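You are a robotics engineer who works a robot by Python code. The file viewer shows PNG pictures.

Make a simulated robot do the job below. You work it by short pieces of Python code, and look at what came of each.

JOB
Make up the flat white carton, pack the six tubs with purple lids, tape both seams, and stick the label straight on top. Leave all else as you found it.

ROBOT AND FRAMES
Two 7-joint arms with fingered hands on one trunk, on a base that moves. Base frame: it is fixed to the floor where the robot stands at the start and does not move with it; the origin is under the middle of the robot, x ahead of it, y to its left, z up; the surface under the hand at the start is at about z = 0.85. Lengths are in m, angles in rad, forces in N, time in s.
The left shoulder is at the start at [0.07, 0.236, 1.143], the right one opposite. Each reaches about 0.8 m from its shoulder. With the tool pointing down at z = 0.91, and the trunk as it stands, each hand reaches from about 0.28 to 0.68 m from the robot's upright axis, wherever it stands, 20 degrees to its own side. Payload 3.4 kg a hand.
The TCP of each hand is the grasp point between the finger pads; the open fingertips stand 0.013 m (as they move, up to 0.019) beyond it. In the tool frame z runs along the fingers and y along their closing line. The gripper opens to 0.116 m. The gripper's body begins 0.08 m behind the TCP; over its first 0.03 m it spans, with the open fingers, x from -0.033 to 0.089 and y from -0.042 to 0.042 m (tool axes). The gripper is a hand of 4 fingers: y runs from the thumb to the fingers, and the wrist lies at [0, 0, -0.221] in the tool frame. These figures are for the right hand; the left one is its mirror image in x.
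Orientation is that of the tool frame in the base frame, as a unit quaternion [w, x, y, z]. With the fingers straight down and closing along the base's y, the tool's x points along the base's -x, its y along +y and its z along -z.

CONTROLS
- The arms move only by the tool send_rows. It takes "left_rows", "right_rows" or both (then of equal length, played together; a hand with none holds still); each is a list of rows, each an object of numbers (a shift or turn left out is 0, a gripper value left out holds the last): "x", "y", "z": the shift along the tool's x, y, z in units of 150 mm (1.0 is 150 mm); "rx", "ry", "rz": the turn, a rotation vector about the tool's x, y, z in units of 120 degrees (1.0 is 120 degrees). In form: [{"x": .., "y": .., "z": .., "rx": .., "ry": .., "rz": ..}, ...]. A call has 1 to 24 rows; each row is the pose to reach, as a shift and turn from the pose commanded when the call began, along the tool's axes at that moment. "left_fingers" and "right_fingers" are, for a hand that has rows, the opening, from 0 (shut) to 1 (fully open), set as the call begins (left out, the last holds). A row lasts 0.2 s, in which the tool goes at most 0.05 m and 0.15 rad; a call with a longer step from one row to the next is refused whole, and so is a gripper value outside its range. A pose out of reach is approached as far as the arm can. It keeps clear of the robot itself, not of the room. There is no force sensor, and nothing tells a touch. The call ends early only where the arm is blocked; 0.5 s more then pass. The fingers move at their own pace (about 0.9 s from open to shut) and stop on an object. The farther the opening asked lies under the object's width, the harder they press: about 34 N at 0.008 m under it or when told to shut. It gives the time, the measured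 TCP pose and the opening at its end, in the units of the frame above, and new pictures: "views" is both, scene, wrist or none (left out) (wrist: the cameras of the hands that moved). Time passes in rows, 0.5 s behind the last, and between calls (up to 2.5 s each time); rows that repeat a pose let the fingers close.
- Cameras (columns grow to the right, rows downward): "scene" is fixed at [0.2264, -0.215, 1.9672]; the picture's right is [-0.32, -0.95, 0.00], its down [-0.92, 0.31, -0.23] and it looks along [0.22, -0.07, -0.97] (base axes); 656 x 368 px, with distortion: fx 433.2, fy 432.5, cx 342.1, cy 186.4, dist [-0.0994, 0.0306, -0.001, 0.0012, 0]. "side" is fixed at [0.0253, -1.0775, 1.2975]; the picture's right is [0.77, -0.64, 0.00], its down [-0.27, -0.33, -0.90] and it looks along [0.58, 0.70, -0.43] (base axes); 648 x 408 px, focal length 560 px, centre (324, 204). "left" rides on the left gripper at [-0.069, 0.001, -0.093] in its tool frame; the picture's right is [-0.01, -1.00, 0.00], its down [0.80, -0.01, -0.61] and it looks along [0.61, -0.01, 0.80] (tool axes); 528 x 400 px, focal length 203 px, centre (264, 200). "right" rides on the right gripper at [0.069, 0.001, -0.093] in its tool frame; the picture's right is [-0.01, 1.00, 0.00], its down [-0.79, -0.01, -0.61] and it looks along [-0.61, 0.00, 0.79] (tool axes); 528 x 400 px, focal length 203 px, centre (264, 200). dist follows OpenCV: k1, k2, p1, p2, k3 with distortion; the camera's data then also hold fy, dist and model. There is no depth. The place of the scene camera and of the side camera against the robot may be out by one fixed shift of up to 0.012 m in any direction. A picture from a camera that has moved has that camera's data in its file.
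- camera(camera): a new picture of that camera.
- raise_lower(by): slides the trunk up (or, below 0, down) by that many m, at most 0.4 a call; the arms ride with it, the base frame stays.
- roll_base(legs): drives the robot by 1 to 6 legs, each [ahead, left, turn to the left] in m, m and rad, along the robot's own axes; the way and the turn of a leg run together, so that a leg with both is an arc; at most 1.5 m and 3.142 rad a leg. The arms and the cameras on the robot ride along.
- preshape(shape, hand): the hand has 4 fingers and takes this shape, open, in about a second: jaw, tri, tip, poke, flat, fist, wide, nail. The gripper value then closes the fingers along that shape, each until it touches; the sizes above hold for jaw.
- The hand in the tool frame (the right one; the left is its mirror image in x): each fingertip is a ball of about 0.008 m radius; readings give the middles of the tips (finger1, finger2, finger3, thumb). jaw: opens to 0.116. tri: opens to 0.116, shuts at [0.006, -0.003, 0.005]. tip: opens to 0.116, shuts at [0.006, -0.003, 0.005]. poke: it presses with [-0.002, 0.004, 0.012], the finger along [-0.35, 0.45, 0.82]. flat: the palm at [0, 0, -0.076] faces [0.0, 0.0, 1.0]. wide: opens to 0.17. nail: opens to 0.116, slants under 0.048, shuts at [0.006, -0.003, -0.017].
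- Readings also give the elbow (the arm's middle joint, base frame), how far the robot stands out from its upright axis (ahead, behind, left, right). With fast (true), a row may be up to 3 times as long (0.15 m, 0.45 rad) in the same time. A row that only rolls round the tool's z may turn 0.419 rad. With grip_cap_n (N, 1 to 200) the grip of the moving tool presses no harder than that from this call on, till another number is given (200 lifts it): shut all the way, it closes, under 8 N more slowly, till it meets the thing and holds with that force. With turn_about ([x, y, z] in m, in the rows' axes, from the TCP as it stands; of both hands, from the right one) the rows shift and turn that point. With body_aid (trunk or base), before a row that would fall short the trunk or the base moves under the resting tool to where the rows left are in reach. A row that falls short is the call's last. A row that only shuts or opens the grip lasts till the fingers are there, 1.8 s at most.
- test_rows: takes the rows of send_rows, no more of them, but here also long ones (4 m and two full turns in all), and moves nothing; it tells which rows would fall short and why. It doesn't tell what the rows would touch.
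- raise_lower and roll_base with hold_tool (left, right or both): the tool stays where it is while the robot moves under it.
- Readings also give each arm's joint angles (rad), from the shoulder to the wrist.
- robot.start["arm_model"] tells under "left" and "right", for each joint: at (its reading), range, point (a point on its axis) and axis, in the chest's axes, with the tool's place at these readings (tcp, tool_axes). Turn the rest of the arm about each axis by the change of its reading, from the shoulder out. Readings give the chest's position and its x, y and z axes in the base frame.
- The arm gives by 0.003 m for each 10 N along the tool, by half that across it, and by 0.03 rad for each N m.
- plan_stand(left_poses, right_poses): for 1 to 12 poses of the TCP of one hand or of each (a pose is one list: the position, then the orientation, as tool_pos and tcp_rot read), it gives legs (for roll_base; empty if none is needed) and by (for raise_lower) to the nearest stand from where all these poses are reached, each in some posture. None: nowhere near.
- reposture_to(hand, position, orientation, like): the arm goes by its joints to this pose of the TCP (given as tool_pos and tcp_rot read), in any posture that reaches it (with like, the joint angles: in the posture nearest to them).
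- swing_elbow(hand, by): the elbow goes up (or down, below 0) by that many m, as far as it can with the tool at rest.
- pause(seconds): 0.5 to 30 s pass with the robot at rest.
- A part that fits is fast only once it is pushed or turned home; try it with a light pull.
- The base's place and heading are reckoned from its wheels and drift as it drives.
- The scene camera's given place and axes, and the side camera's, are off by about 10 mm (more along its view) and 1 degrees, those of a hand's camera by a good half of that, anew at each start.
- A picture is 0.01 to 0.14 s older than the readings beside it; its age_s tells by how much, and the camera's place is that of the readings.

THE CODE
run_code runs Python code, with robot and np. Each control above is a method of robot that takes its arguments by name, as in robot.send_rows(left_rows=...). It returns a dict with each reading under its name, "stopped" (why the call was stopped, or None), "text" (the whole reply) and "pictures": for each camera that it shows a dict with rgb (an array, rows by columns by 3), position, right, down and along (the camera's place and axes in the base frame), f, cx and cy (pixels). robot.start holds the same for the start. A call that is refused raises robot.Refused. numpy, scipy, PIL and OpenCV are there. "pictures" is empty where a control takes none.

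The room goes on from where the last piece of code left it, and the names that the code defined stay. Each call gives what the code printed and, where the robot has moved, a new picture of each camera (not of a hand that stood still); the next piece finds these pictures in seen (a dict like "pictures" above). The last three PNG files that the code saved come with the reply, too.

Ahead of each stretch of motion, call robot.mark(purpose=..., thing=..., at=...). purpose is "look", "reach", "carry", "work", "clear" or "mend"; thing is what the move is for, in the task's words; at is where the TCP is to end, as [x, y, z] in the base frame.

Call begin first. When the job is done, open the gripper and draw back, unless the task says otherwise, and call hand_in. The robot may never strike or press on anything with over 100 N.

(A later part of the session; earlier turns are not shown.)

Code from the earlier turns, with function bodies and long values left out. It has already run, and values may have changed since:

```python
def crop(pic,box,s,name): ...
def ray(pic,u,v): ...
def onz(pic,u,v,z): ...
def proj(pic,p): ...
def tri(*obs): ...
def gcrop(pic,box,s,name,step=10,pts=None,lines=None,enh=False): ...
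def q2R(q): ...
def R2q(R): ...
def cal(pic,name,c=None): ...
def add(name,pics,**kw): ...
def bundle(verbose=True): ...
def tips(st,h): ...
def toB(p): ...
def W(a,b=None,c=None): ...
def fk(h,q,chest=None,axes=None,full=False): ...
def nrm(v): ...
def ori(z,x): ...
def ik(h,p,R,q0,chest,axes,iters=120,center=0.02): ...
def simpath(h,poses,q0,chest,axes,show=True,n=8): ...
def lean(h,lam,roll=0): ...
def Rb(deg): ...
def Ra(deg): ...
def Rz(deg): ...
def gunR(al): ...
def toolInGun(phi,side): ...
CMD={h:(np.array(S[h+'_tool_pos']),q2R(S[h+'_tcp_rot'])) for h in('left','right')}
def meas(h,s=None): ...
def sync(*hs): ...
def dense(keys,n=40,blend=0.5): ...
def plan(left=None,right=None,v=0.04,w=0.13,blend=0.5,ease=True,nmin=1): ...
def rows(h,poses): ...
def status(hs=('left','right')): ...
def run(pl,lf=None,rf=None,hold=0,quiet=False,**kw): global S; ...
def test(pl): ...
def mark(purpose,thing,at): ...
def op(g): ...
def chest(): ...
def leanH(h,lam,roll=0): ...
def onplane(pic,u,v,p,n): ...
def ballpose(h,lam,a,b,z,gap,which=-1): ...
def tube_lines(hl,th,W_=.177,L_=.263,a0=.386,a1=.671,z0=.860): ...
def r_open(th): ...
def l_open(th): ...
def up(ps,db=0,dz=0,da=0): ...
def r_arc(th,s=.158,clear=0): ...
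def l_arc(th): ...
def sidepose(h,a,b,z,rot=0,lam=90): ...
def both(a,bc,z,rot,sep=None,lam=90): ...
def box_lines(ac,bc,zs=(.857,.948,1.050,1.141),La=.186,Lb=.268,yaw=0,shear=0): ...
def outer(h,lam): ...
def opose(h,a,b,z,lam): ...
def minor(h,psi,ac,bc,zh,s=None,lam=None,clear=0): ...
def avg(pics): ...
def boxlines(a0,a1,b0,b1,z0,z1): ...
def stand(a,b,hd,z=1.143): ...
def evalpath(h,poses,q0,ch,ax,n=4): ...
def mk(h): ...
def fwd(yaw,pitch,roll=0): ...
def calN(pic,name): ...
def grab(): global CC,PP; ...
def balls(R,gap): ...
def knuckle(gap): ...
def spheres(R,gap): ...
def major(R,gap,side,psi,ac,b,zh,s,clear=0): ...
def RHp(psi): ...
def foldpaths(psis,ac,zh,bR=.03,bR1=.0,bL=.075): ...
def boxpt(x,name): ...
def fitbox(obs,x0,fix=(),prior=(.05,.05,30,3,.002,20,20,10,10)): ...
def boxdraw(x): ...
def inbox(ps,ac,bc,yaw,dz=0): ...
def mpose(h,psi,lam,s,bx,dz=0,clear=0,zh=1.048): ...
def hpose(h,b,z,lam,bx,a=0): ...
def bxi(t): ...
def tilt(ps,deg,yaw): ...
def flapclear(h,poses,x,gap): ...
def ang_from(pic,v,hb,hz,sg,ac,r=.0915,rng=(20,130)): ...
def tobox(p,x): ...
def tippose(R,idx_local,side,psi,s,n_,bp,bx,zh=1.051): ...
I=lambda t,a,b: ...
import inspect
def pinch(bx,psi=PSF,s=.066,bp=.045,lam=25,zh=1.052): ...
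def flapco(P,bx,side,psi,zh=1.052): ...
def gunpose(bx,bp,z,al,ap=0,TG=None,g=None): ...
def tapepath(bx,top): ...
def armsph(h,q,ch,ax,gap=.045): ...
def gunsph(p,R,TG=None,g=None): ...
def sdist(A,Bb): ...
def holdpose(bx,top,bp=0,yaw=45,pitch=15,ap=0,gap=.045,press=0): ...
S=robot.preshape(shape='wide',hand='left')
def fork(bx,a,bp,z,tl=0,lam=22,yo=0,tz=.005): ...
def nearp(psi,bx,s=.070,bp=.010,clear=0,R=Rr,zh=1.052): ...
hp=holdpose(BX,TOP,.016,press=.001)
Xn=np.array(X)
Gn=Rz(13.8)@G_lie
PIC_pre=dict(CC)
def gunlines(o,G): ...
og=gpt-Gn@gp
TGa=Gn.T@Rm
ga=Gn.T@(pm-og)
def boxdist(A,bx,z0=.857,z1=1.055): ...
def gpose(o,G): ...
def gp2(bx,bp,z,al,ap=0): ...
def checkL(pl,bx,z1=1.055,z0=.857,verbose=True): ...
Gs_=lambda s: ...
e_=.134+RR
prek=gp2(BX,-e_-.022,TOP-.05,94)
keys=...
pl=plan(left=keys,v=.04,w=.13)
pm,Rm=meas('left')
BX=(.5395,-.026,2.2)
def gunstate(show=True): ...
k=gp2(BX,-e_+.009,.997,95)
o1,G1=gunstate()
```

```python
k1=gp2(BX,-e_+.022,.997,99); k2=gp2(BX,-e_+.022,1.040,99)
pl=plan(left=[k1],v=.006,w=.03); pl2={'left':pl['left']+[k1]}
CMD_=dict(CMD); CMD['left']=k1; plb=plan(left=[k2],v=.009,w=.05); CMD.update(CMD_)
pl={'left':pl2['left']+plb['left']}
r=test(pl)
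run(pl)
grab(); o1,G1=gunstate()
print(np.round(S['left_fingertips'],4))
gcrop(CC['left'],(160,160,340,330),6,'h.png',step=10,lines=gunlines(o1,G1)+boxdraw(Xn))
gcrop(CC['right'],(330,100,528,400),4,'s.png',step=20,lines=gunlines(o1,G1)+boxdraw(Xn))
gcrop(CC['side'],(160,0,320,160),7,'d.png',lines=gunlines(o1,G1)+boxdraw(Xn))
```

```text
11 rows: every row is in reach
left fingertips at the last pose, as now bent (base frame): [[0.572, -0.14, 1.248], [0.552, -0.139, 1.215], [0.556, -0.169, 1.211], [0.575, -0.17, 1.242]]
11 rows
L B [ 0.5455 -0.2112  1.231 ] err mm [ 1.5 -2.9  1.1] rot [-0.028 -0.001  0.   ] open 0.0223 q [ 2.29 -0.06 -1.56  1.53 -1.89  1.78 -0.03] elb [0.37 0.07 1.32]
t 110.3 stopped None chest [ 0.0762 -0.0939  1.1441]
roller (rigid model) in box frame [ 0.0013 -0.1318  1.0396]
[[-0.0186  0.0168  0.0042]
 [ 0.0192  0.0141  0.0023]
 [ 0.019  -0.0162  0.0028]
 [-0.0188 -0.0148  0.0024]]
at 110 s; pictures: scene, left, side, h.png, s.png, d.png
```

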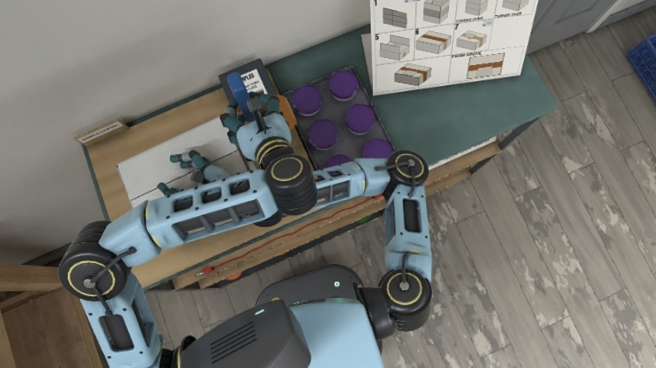

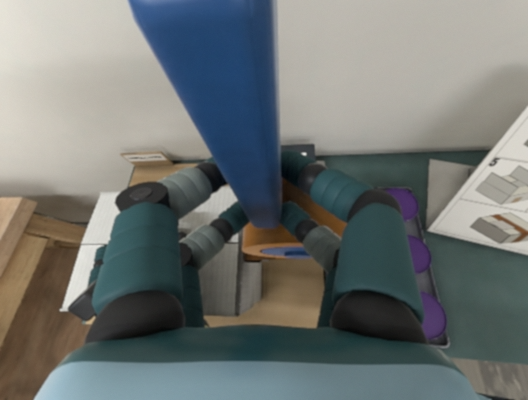

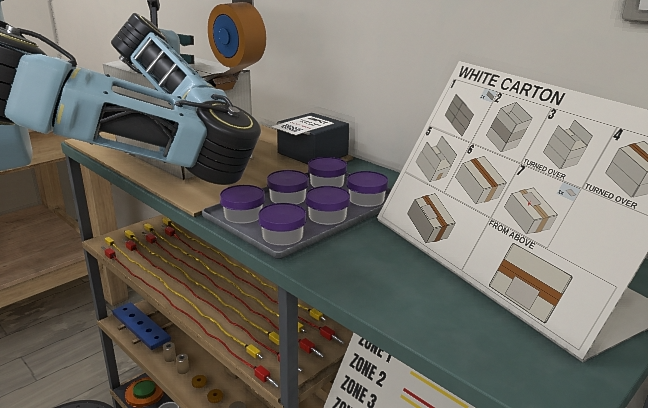

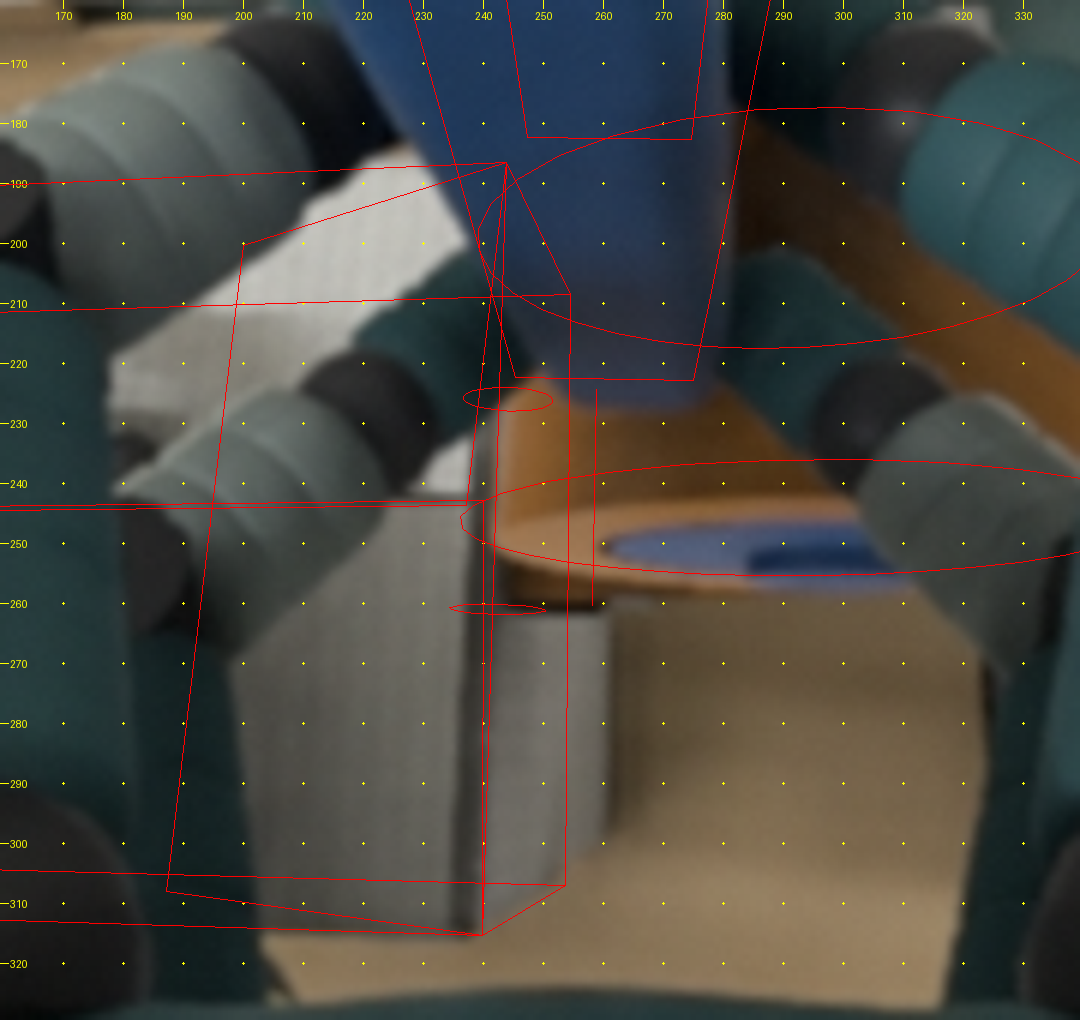

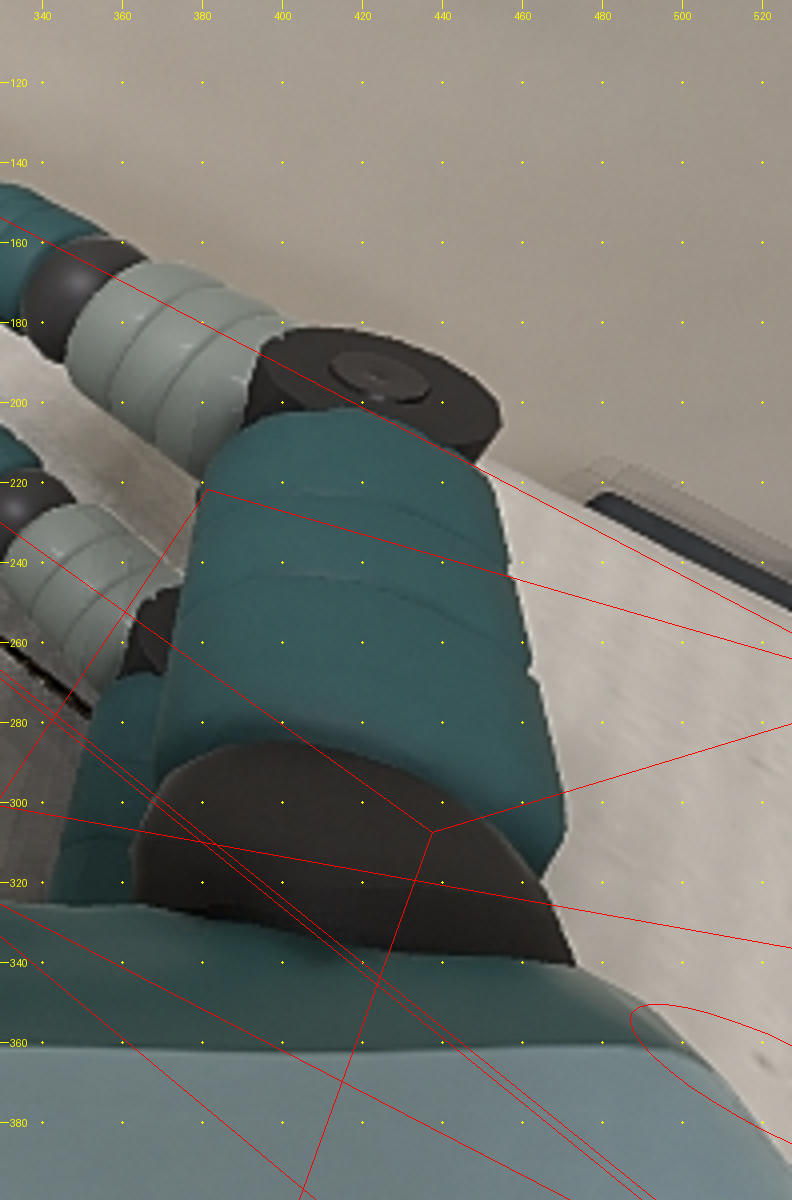

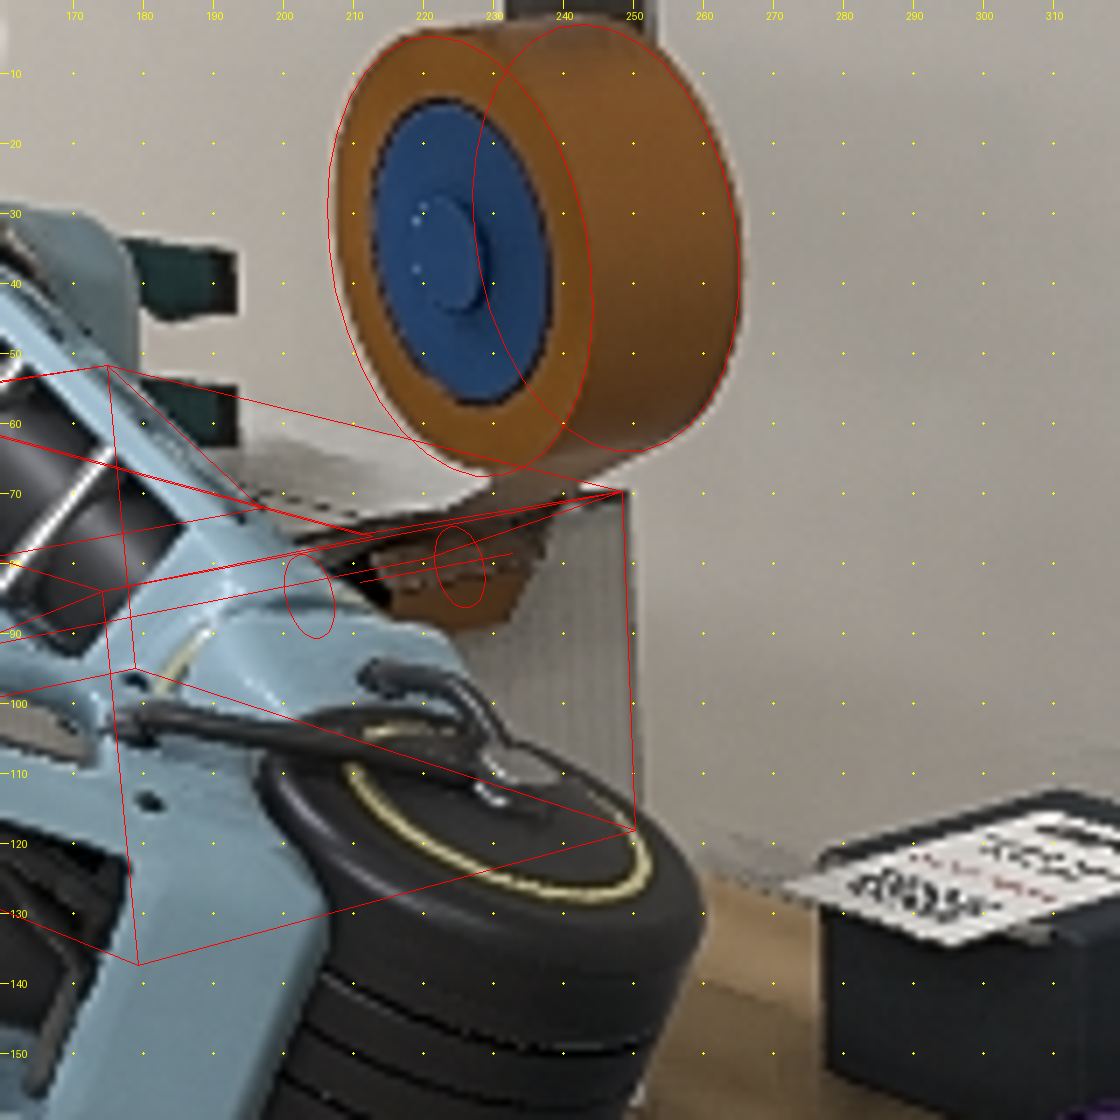

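```python
def bpt(bx,a,b,z): return W(bx[0],bx[1],0)+Rz(bx[2])@W(a,b,z)
leg=[[bpt(BX,a,-.134,z) for a,z in((-.024,1.05),(-.024,.997),(.024,.997),(.024,1.05))]]
gcrop(CC['side'],(195,65,245,110),22,'d.png',step=5,lines=leg)
gcrop(CC['left'],(225,220,275,280),18,'h.png',step=5,lines=leg)
gcrop(CC['scene'],(225,130,275,190),18,'s.png',step=5,lines=leg)
```

```text
at 110 s; pictures: d.png, h.png, s.png
```

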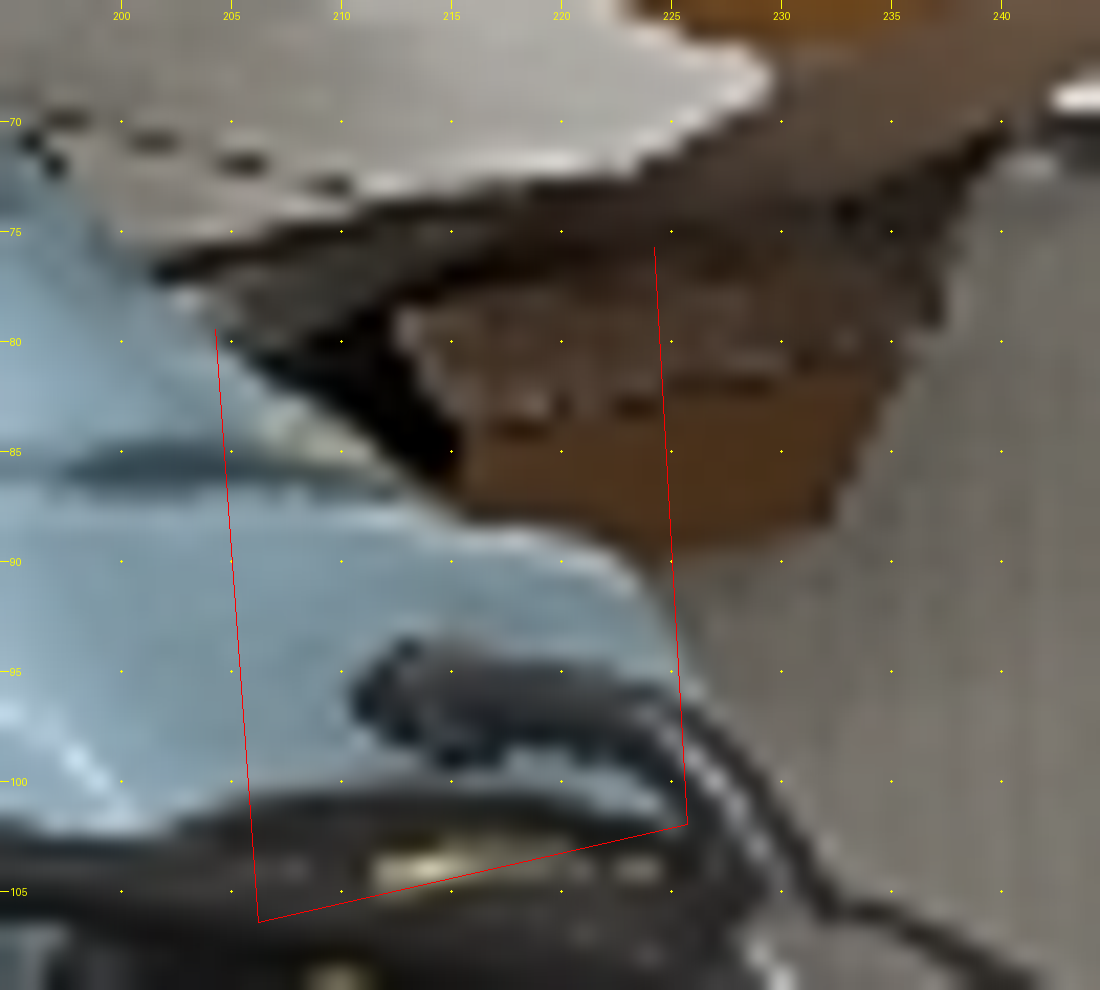

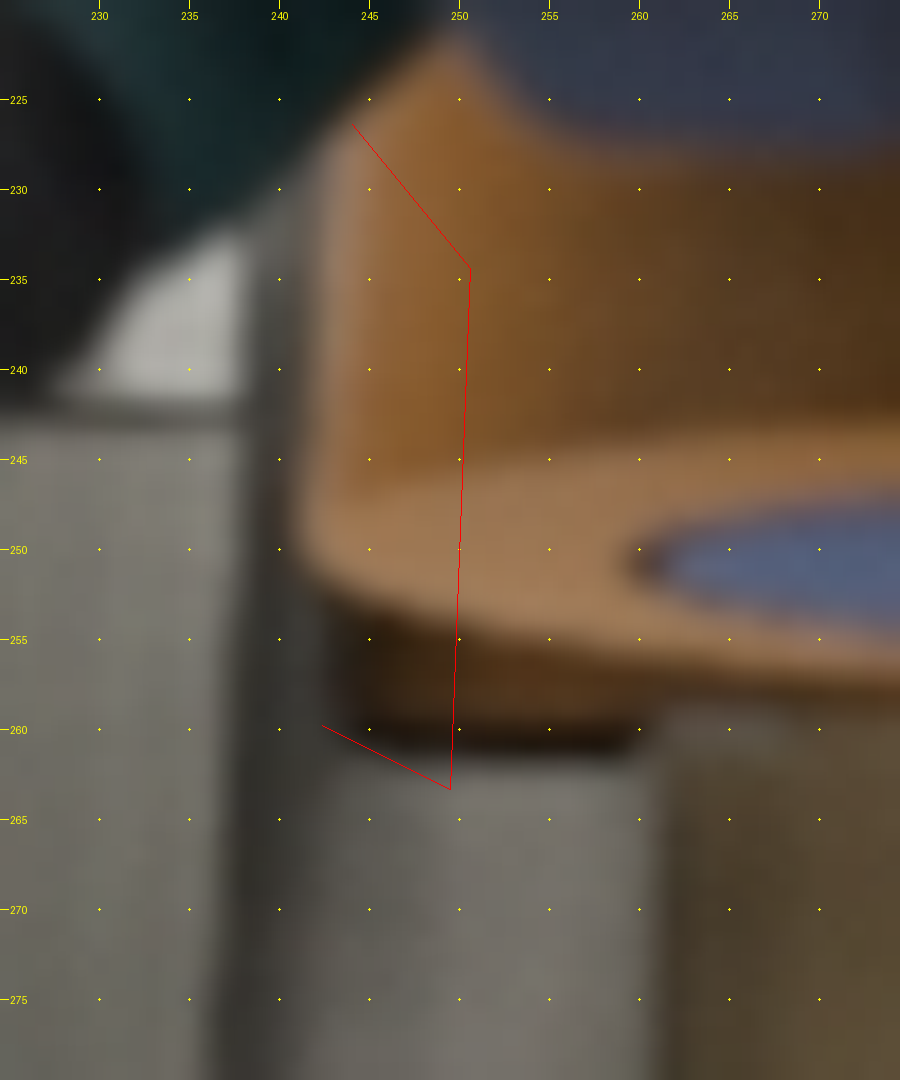

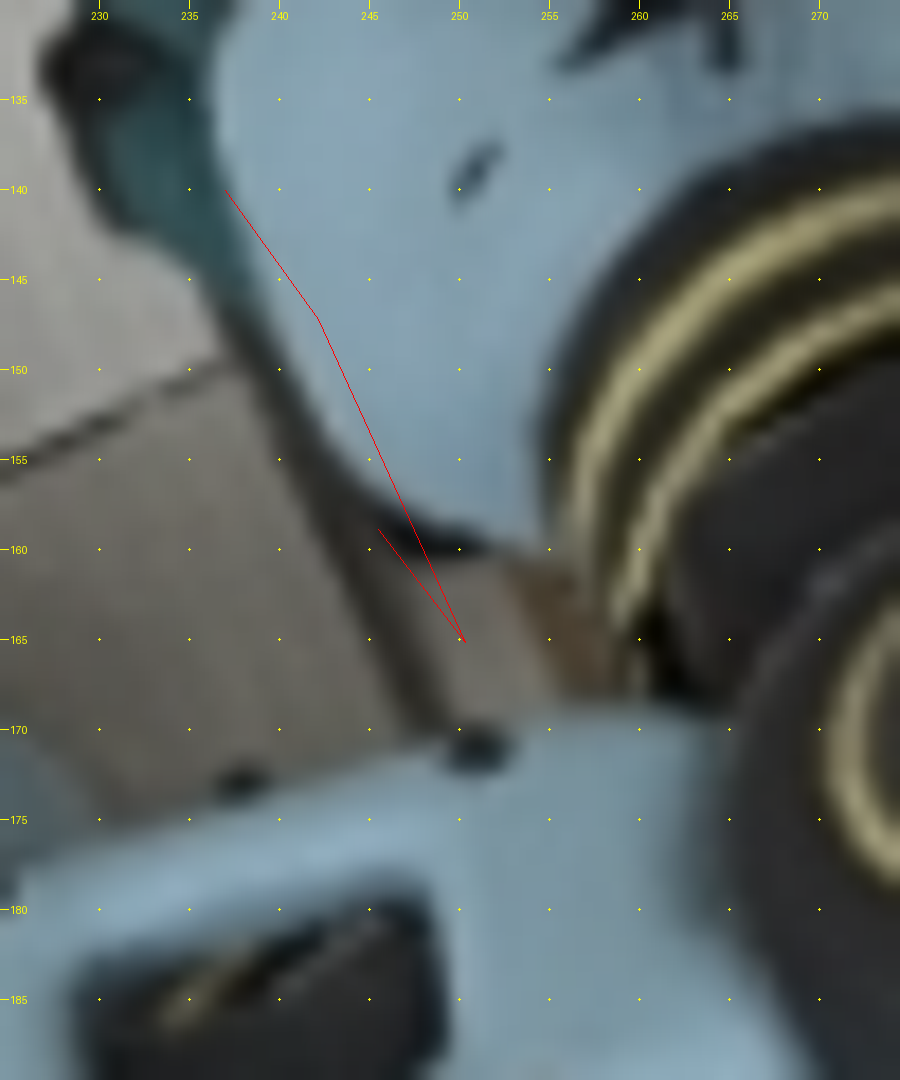

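```python
def rb(pic,box):
    a=pic['rgb'].astype(int)[box[1]:box[3],box[0]:box[2]]; return a[...,0]-a[...,2]
np.set_printoptions(linewidth=200)
print(rb(CC['scene'],(243,157,256,169))); print(rb(PIC_pre['scene'],(243,157,256,169)))
print(rb(CC['side'],(219,86,231,97))); print(rb(PIC_pre['side'],(219,86,231,97)))
print(rb(CC['left'],(241,258,256,268)))
```

```text
[[  2   0  -7 -17 -25 -30 -34 -37 -38 -39 -34 -21  -2]
 [  3   3   0  -7 -14 -20 -24 -29 -32 -34 -31 -21  -4]
 [  5   5   4   0  -5  -9 -13 -17 -21 -22 -22 -15  -2]
 [  6   6   5   4   1  -1  -3  -4  -6  -6  -4  -2   5]
 [  6   6   6   5   4   4   4   5   5   7  11  13  15]
 [  7   6   6   6   6   6   7   7   9  12  18  21  22]
 [  7   6   6   5   6   6   8   8   9  13  18  22  24]
 [  7   7   6   5   7   7   8   8   9  11  15  20  24]
 [  8   7   8   7   6   7   8   8   9  10  13  18  23]
 [  8   8   8   7   7   7   8   9   9   9  11  15  21]
 [  8   9   9   7   6   6   7   8   8   9  10  13  16]
 [  9   9   8   8   7   7   7   8   8   7   7   8   9]]
[[ 4  6  8  9 11 11 12 15 19 24 27 29 30]
 [ 4  5  7 10 11 11 12 14 17 22 26 28 30]
 [ 4  5  7  9 10 11 12 13 15 20 25 29 30]
 [ 4  4  7  8 10 10 11 11 14 17 23 27 30]
 [ 4  4  5  7  9  9  9 11 12 14 20 26 29]
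 [ 4  4  4  6  7  8  9 10 11 13 17 23 27]
 [ 5  4  4  5  7  7  9 10 11 12 15 21 25]
 [ 5  5  5  5  5  7  9 11 11 11 14 17 23]
 [ 6  5  5  4  4  7  9 12 10 10 12 15 20]
 [ 6  6  6  5  4  6  9 10 11 10 11 14 19]
 [ 5  6  5  5  4  5  8  9 10 10 10 13 17]
 [ 6  6  6  6  5  5  6  8 10  9 11 12 16]]
[[ 43  44  45  46  47  47  47  48  48  48  48  48]
 [ 37  39  42  45  46  47  47  47  47  47  47  46]
 [ 20  24  31  37  42  45  46  45  44  44  42  40]
 [ -6   1   9  19  30  38  41  40  36  34  33  29]
 [-23 -19 -12  -3  11  24  29  28  23  21  19  18]
 [-31 -28 -24 -18  -7   7  15  16  14  13  13  13]
 [-32 -31 -30 -26 -18  -7   4  10  12  12  12  12]
 [-31 -30 -30 -29 -25 -16  -3   7  11  12  13  13]
 [-23 -23 -24 -25 -25 -20  -9   2   9  13  13  13]
 [-11 -12 -13 -15 -18 -18 -12  -2   6  11  13  13]
 [ -5  -5  -6  -6  -8 -11  -9  -3   5  10  12  12]]
[[ 10  11  13  13  13  13  13  13  13  13  13  13]
 [  3   7  11  13  14  14  13  14  14  13  14  13]
 [ -9  -3   3   9  11  13  12  12  12  13  13  13]
 [-21 -15  -8  -1   6  10  12  12  13  12  14  13]
 [-28 -24 -19 -11   0   8  12  13  14  13  12  12]
 [-29 -29 -26 -20  -8   3  11  14  14  13  12  13]
 [-27 -28 -28 -24 -16  -3   7  12  13  13  12  13]
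 [-19 -20 -22 -23 -19  -9   2   9  12  13  14  14]
 [ -8 -10 -11 -14 -16 -10  -1   7  11  13  14  15]
 [ -3  -3  -3  -5  -8  -7  -2   5  11  12  13  14]
 [ -5  -4  -3  -2  -4  -5  -2   3   9  11  13  13]]
[[ 6  8 12 16 23 29 34 38 42 44 46 48 50 51 52]
 [ 6  7 10 14 19 25 29 32 34 37 39 41 43 44 44]
 [ 6  7  8 10 14 17 20 22 24 25 27 29 29 30 31]
 [ 7  7  7  9 10 11 12 13 14 14 16 16 16 17 17]
 [ 8  8  9  8  9  9  9 10  9  9 10 10 11 11 11]
 [ 8  9  9  9  9  9  9  9 10 10 11 11 11 11 10]
 [ 8  9  9  8  9  8  9 10 11 11 12 12 12 12 11]
 [ 7  8  9  9  8  8  9 10 11 11 12 12 12 12 11]
 [ 7  7  9  9  9  9  9 10 11 11 12 12 12 12 13]
 [ 7  8  8  8  9 10 10 10 11 11 11 12 12 12 12]]
at 110 s; pictures: none, as the robot has not moved
```

```python
ch,ax=chest()
for al in(110,120,130,140):
    k=gp2(BX,-e_+.03,1.0,al)
    q,e,el=ik('left',*k,S['left_joint angles'],ch,ax,center=.005)
    AR=armsph('right',S['right_joint angles'],ch,ax)
    print(al,round(e,4),np.round(q,2),'wrist',np.round(toB(k[0]-.221*k[1][:,2]),3),'L-R',sdist(armsph('left',q,ch,ax,.021),AR),'gun-R',sdist(gunsph(*k,TGa,ga),AR))
    r=robot.test_rows(left_rows=rows('left',[k])); print('   ',r['text'][:260].split('\n')[0])
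status()
```

```text
110 0.0 [ 2.25 -0.24 -1.69  1.42 -1.9   1.78 -0.11] wrist [ 0.356 -0.281  1.279] L-R (0.038, 14, 11) gun-R (0.06, 5, 43)
    every row is in reach
120 0.0026 [ 2.01 -0.4  -1.58  1.21 -2.2   1.96 -0.36] wrist [ 0.357 -0.328  1.252] L-R (0.005, 8, 11) gun-R (0.069, 4, 34)
    left hand would fall short: row 1 (row 1: the arm would meet the robot's body; short by 0.021 m and 0.087 rad; no clear posture reaches the last pose from here; it does with the base -0.071 m ahead and -0.071 to the left; it does with the tool turned by [-0.14
130 0.0411 [ 1.92 -0.4  -1.6   1.25 -2.31  2.01 -0.47] wrist [ 0.359 -0.369  1.217] L-R (-0.023, 8, 11) gun-R (0.074, 2, 43)
    left hand would fall short: row 1 (row 1: the arm would meet the robot's body; short by 0.074 m and 0.332 rad; no clear posture reaches the last pose from here; it does with the base -0.071 m ahead and -0.071 to the left; it does with the tool turned by [-0.08
140 0.0656 [ 1.69 -0.4  -1.55  1.26 -2.63  2.01 -0.69] wrist [ 0.36  -0.403  1.175] L-R (-0.068, 8, 11) gun-R (0.074, 2, 43)
    left hand would fall short: row 1 (row 1: the arm would meet the robot's body; short by 0.106 m and 0.471 rad; no clear posture reaches the last pose from here; it does with the base 0.0 m ahead and -0.2 to the left and the trunk moved by -0.15; with body_aid 
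L B [ 0.5455 -0.2112  1.231 ] err mm [ 1.5 -2.9  1.1] rot [-0.028 -0.001  0.   ] open 0.0223 q [ 2.29 -0.06 -1.56  1.53 -1.89  1.78 -0.03] elb [0.37 0.07 1.32]
R B [ 0.5371 -0.0103  1.082 ] err mm [-0.4 -0.4  3.4] rot [ 0.004 -0.005  0.001] open 0.0448 q [ 1.12  0.46 -1.2   2.2  -2.72  0.92 -0.71] elb [ 0.35 -0.45  1.04]
t 110.3 stopped None chest [ 0.0762 -0.0939  1.1441]
at 110 s; pictures: scene, side
```

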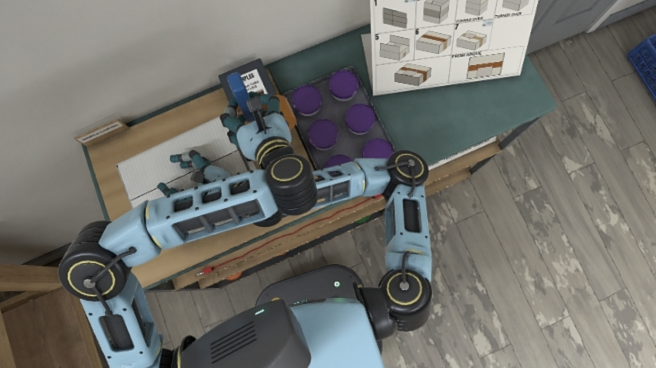

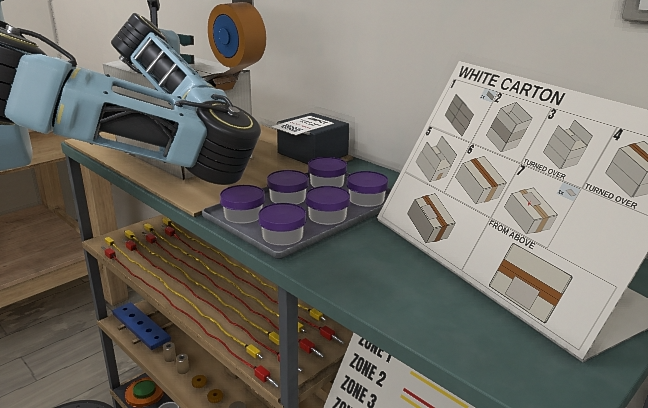

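```python
k=gp2(BX,-e_-.012,1.036,104)
mark('mend','tape on the bottom seam (it did not take)',k[0])
run(plan(left=[k],v=.012,w=.06))
grab(); o1,G1=gunstate()
gcrop(CC['left'],(200,200,300,310),10,'h.png',step=10,lines=leg)
gcrop(CC['scene'],(215,120,295,190),13,'s.png',step=10,lines=leg)
gcrop(CC['side'],(185,45,275,125),12,'d.png',step=10,lines=leg)
```

```text
6 rows
L B [ 0.545  -0.2592  1.2216] err mm [-1.  -0.6  1.6] rot [-0.004  0.001 -0.002] open 0.0213 q [ 2.25 -0.29 -1.56  1.25 -1.95  1.81 -0.17] elb [0.35 0.01 1.31]
t 113.0 stopped None chest [ 0.0773 -0.0929  1.1467]
roller (rigid model) in box frame [-0.001  -0.1589  1.0373]
at 113 s; pictures: scene, left, side, h.png, s.png, d.png
```

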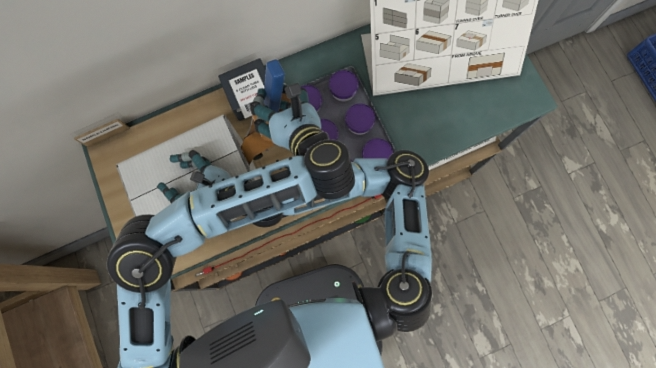

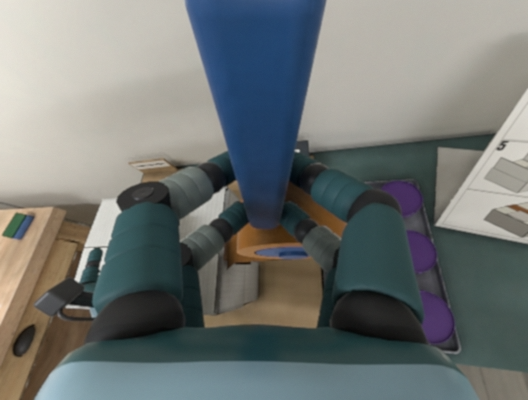

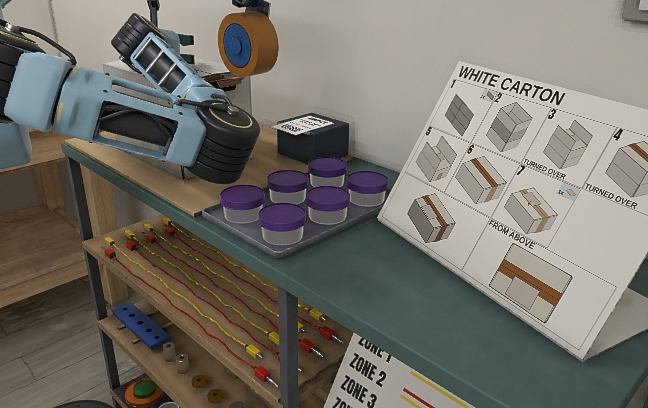

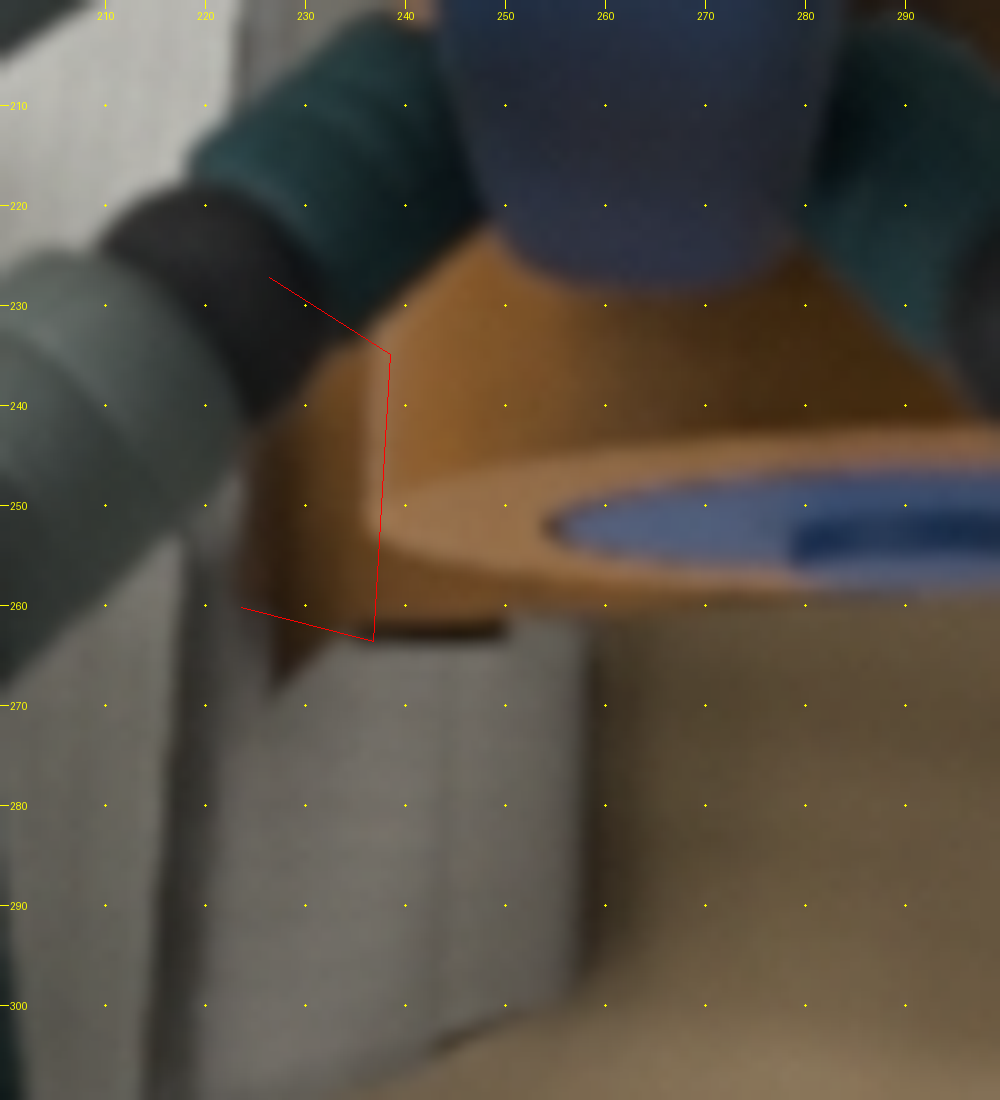

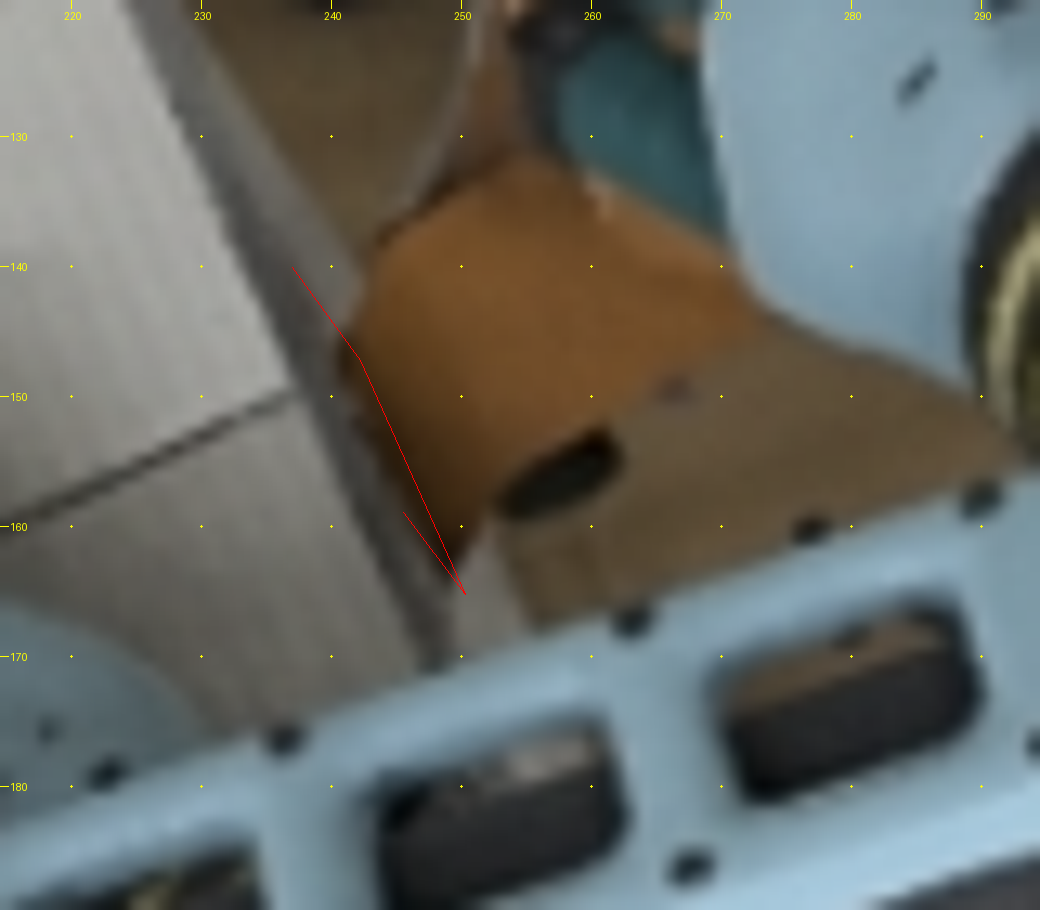

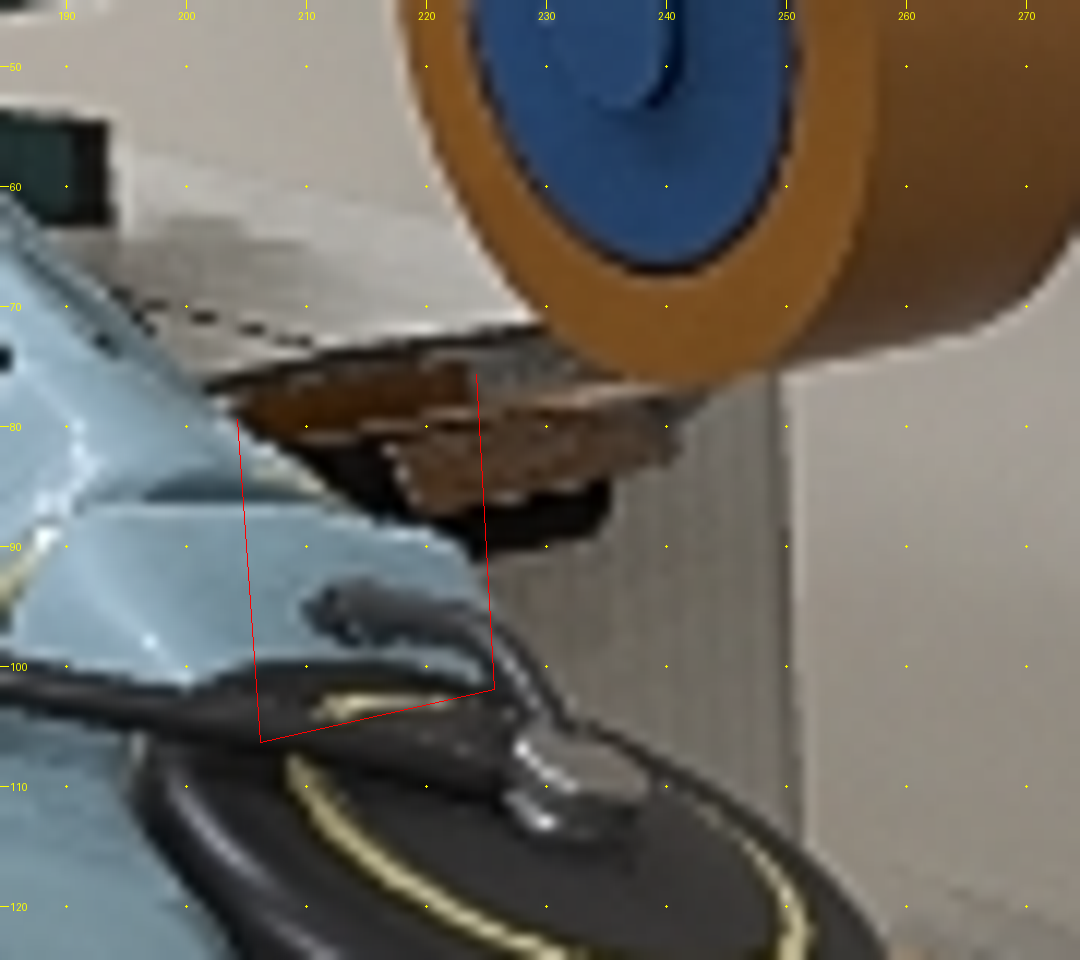

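```python
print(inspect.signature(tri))
def tobx(p,bx=None):
    bx=BX if bx is None else bx
    return toB(Rz(-bx[2])@(np.array(p)-W(bx[0],bx[1],0)))
def tri2(obs):
    A=np.zeros((3,3));b=np.zeros(3)
    for pic,u,v in obs:
        d=onz(pic,u,v,0.0)-np.array(pic['position']); d/=np.linalg.norm(d); M=np.eye(3)-np.outer(d,d); A+=M; b+=M@np.array(pic['position'])
    p=np.linalg.solve(A,b); return p,[np.round(proj(pic,p)[0]-[u,v],1) for pic,u,v in obs]
p,res=tri2([(CC['left'],227,269.5),(CC['scene'],249,163)]); print(tobx(p),res,proj(CC['side'],p))
def onwall(pic,u,v,bp=-.134):
    o=tobx(pic['position']); d=tobx(onz(pic,u,v,0.0))-o; return o+d*(bp-o[1])/d[1]
for nm,pts in(('left',[(227,269.5),(224,250),(224,243),(226,262)]),('scene',[(249,163),(241,146),(243,152)]),('side',[(204,78.5),(223,74.5),(224,78),(208,81.5)])):
    print(nm,[np.round(onwall(CC[nm],u,v),4) for u,v in pts])
gcrop(CC['left'],(210,220,270,285),16,'h.png',step=5,enh=True)
gcrop(CC['scene'],(230,128,275,172),22,'s.png',step=5,enh=True)
gcrop(CC['side'],(195,62,250,97),22,'d.png',step=5,enh=True)
```

```text
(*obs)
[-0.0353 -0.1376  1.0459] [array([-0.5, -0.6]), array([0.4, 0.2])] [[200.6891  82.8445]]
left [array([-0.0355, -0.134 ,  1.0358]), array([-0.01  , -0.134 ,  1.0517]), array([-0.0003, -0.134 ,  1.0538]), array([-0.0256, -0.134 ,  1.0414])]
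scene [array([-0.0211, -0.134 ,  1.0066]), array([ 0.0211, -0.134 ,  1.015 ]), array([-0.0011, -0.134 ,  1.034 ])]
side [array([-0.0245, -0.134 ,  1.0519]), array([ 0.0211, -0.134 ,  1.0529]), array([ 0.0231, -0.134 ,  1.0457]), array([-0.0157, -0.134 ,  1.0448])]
at 113 s; pictures: h.png, s.png, d.png
```

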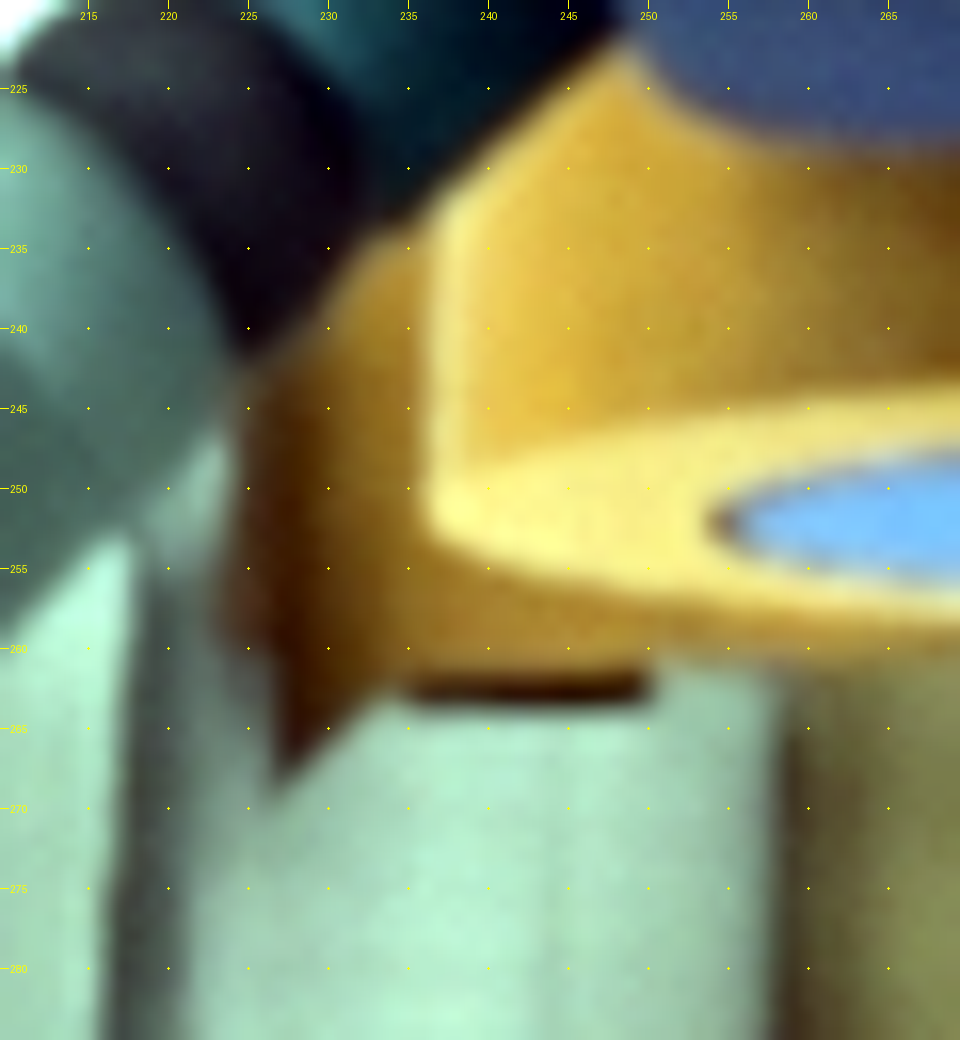

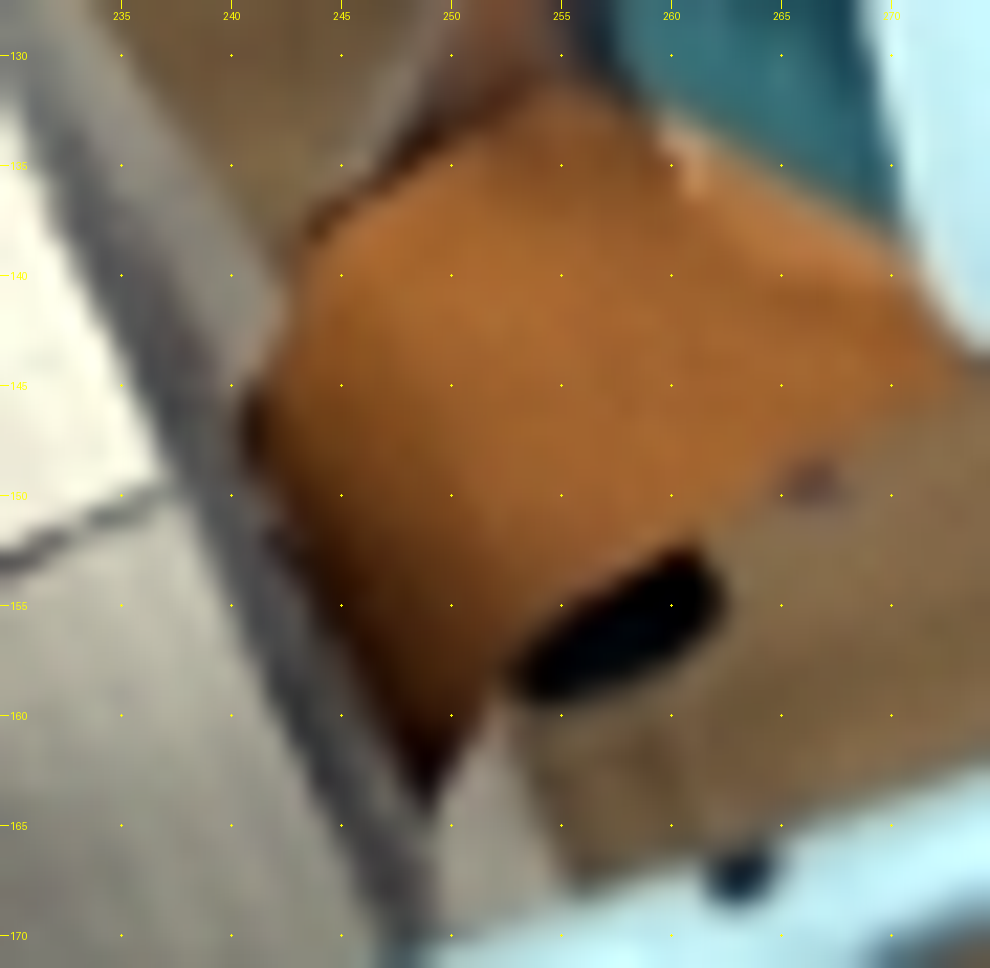

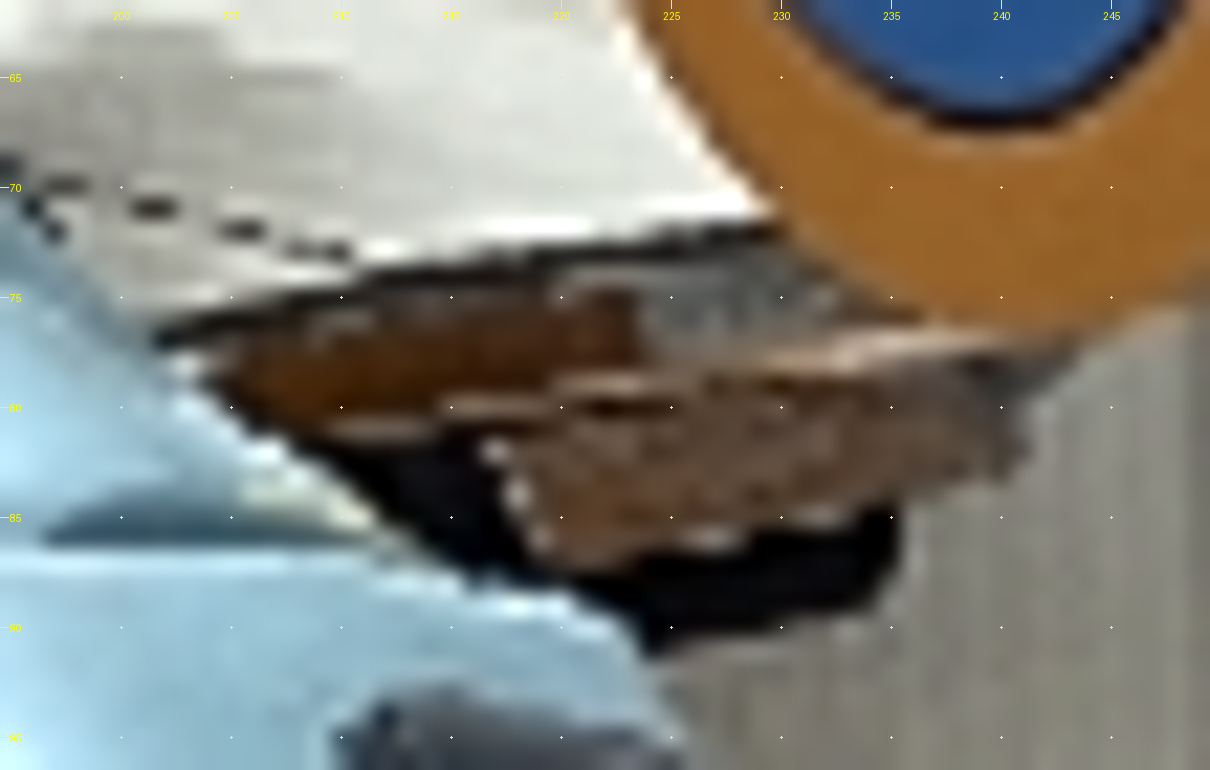

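```python
keys=[gp2(BX,-e_+.002,1.024,108),gp2(BX,-e_+.030,1.022,110),gp2(BX,-e_+.030,1.005,110)]
pl=plan(left=keys,right=[up(hp,dz=-.003)]*3,v=.008,w=.04)
r=test(pl)
mark('work','tape on the bottom seam',keys[-1][0])
run(pl,hold=2)
grab(); o1,G1=gunstate()
gcrop(CC['left'],(200,200,300,310),10,'h.png',step=10,lines=leg)
gcrop(CC['scene'],(215,120,295,190),13,'s.png',step=10,lines=leg)
gcrop(CC['side'],(185,45,275,125),12,'d.png',step=10,lines=leg)
```

```text
8 rows: every row is in reach
left fingertips at the last pose, as now bent (base frame): [[0.576, -0.171, 1.2], [0.556, -0.164, 1.169], [0.56, -0.192, 1.159], [0.579, -0.2, 1.189]]
right fingertips at the last pose, as now bent (base frame): [[0.567, 0.03, 1.096], [0.562, 0.023, 1.059], [0.512, 0.06, 1.059], [0.519, 0.068, 1.096]]
10 rows
L B [ 0.545  -0.237   1.1817] err mm [-0.1 -1.6  1.6] rot [-0.033 -0.001 -0.004] open 0.0209 q [ 2.22 -0.23 -1.64  1.42 -1.93  1.81 -0.1 ] elb [0.36 0.03 1.3 ]
R B [ 0.5388 -0.0121  1.081 ] err mm [ 1.4 -2.2  3.4] rot [ 0.005 -0.005  0.002] open 0.0449 q [ 1.11  0.46 -1.21  2.19 -2.73  0.91 -0.71] elb [ 0.35 -0.45  1.04]
t 115.5 stopped None chest [ 0.0777 -0.0936  1.1454]
roller (rigid model) in box frame [ 0.0003 -0.1229  1.0036]
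at 116 s; pictures: scene, left, side, h.png, s.png, d.png
```

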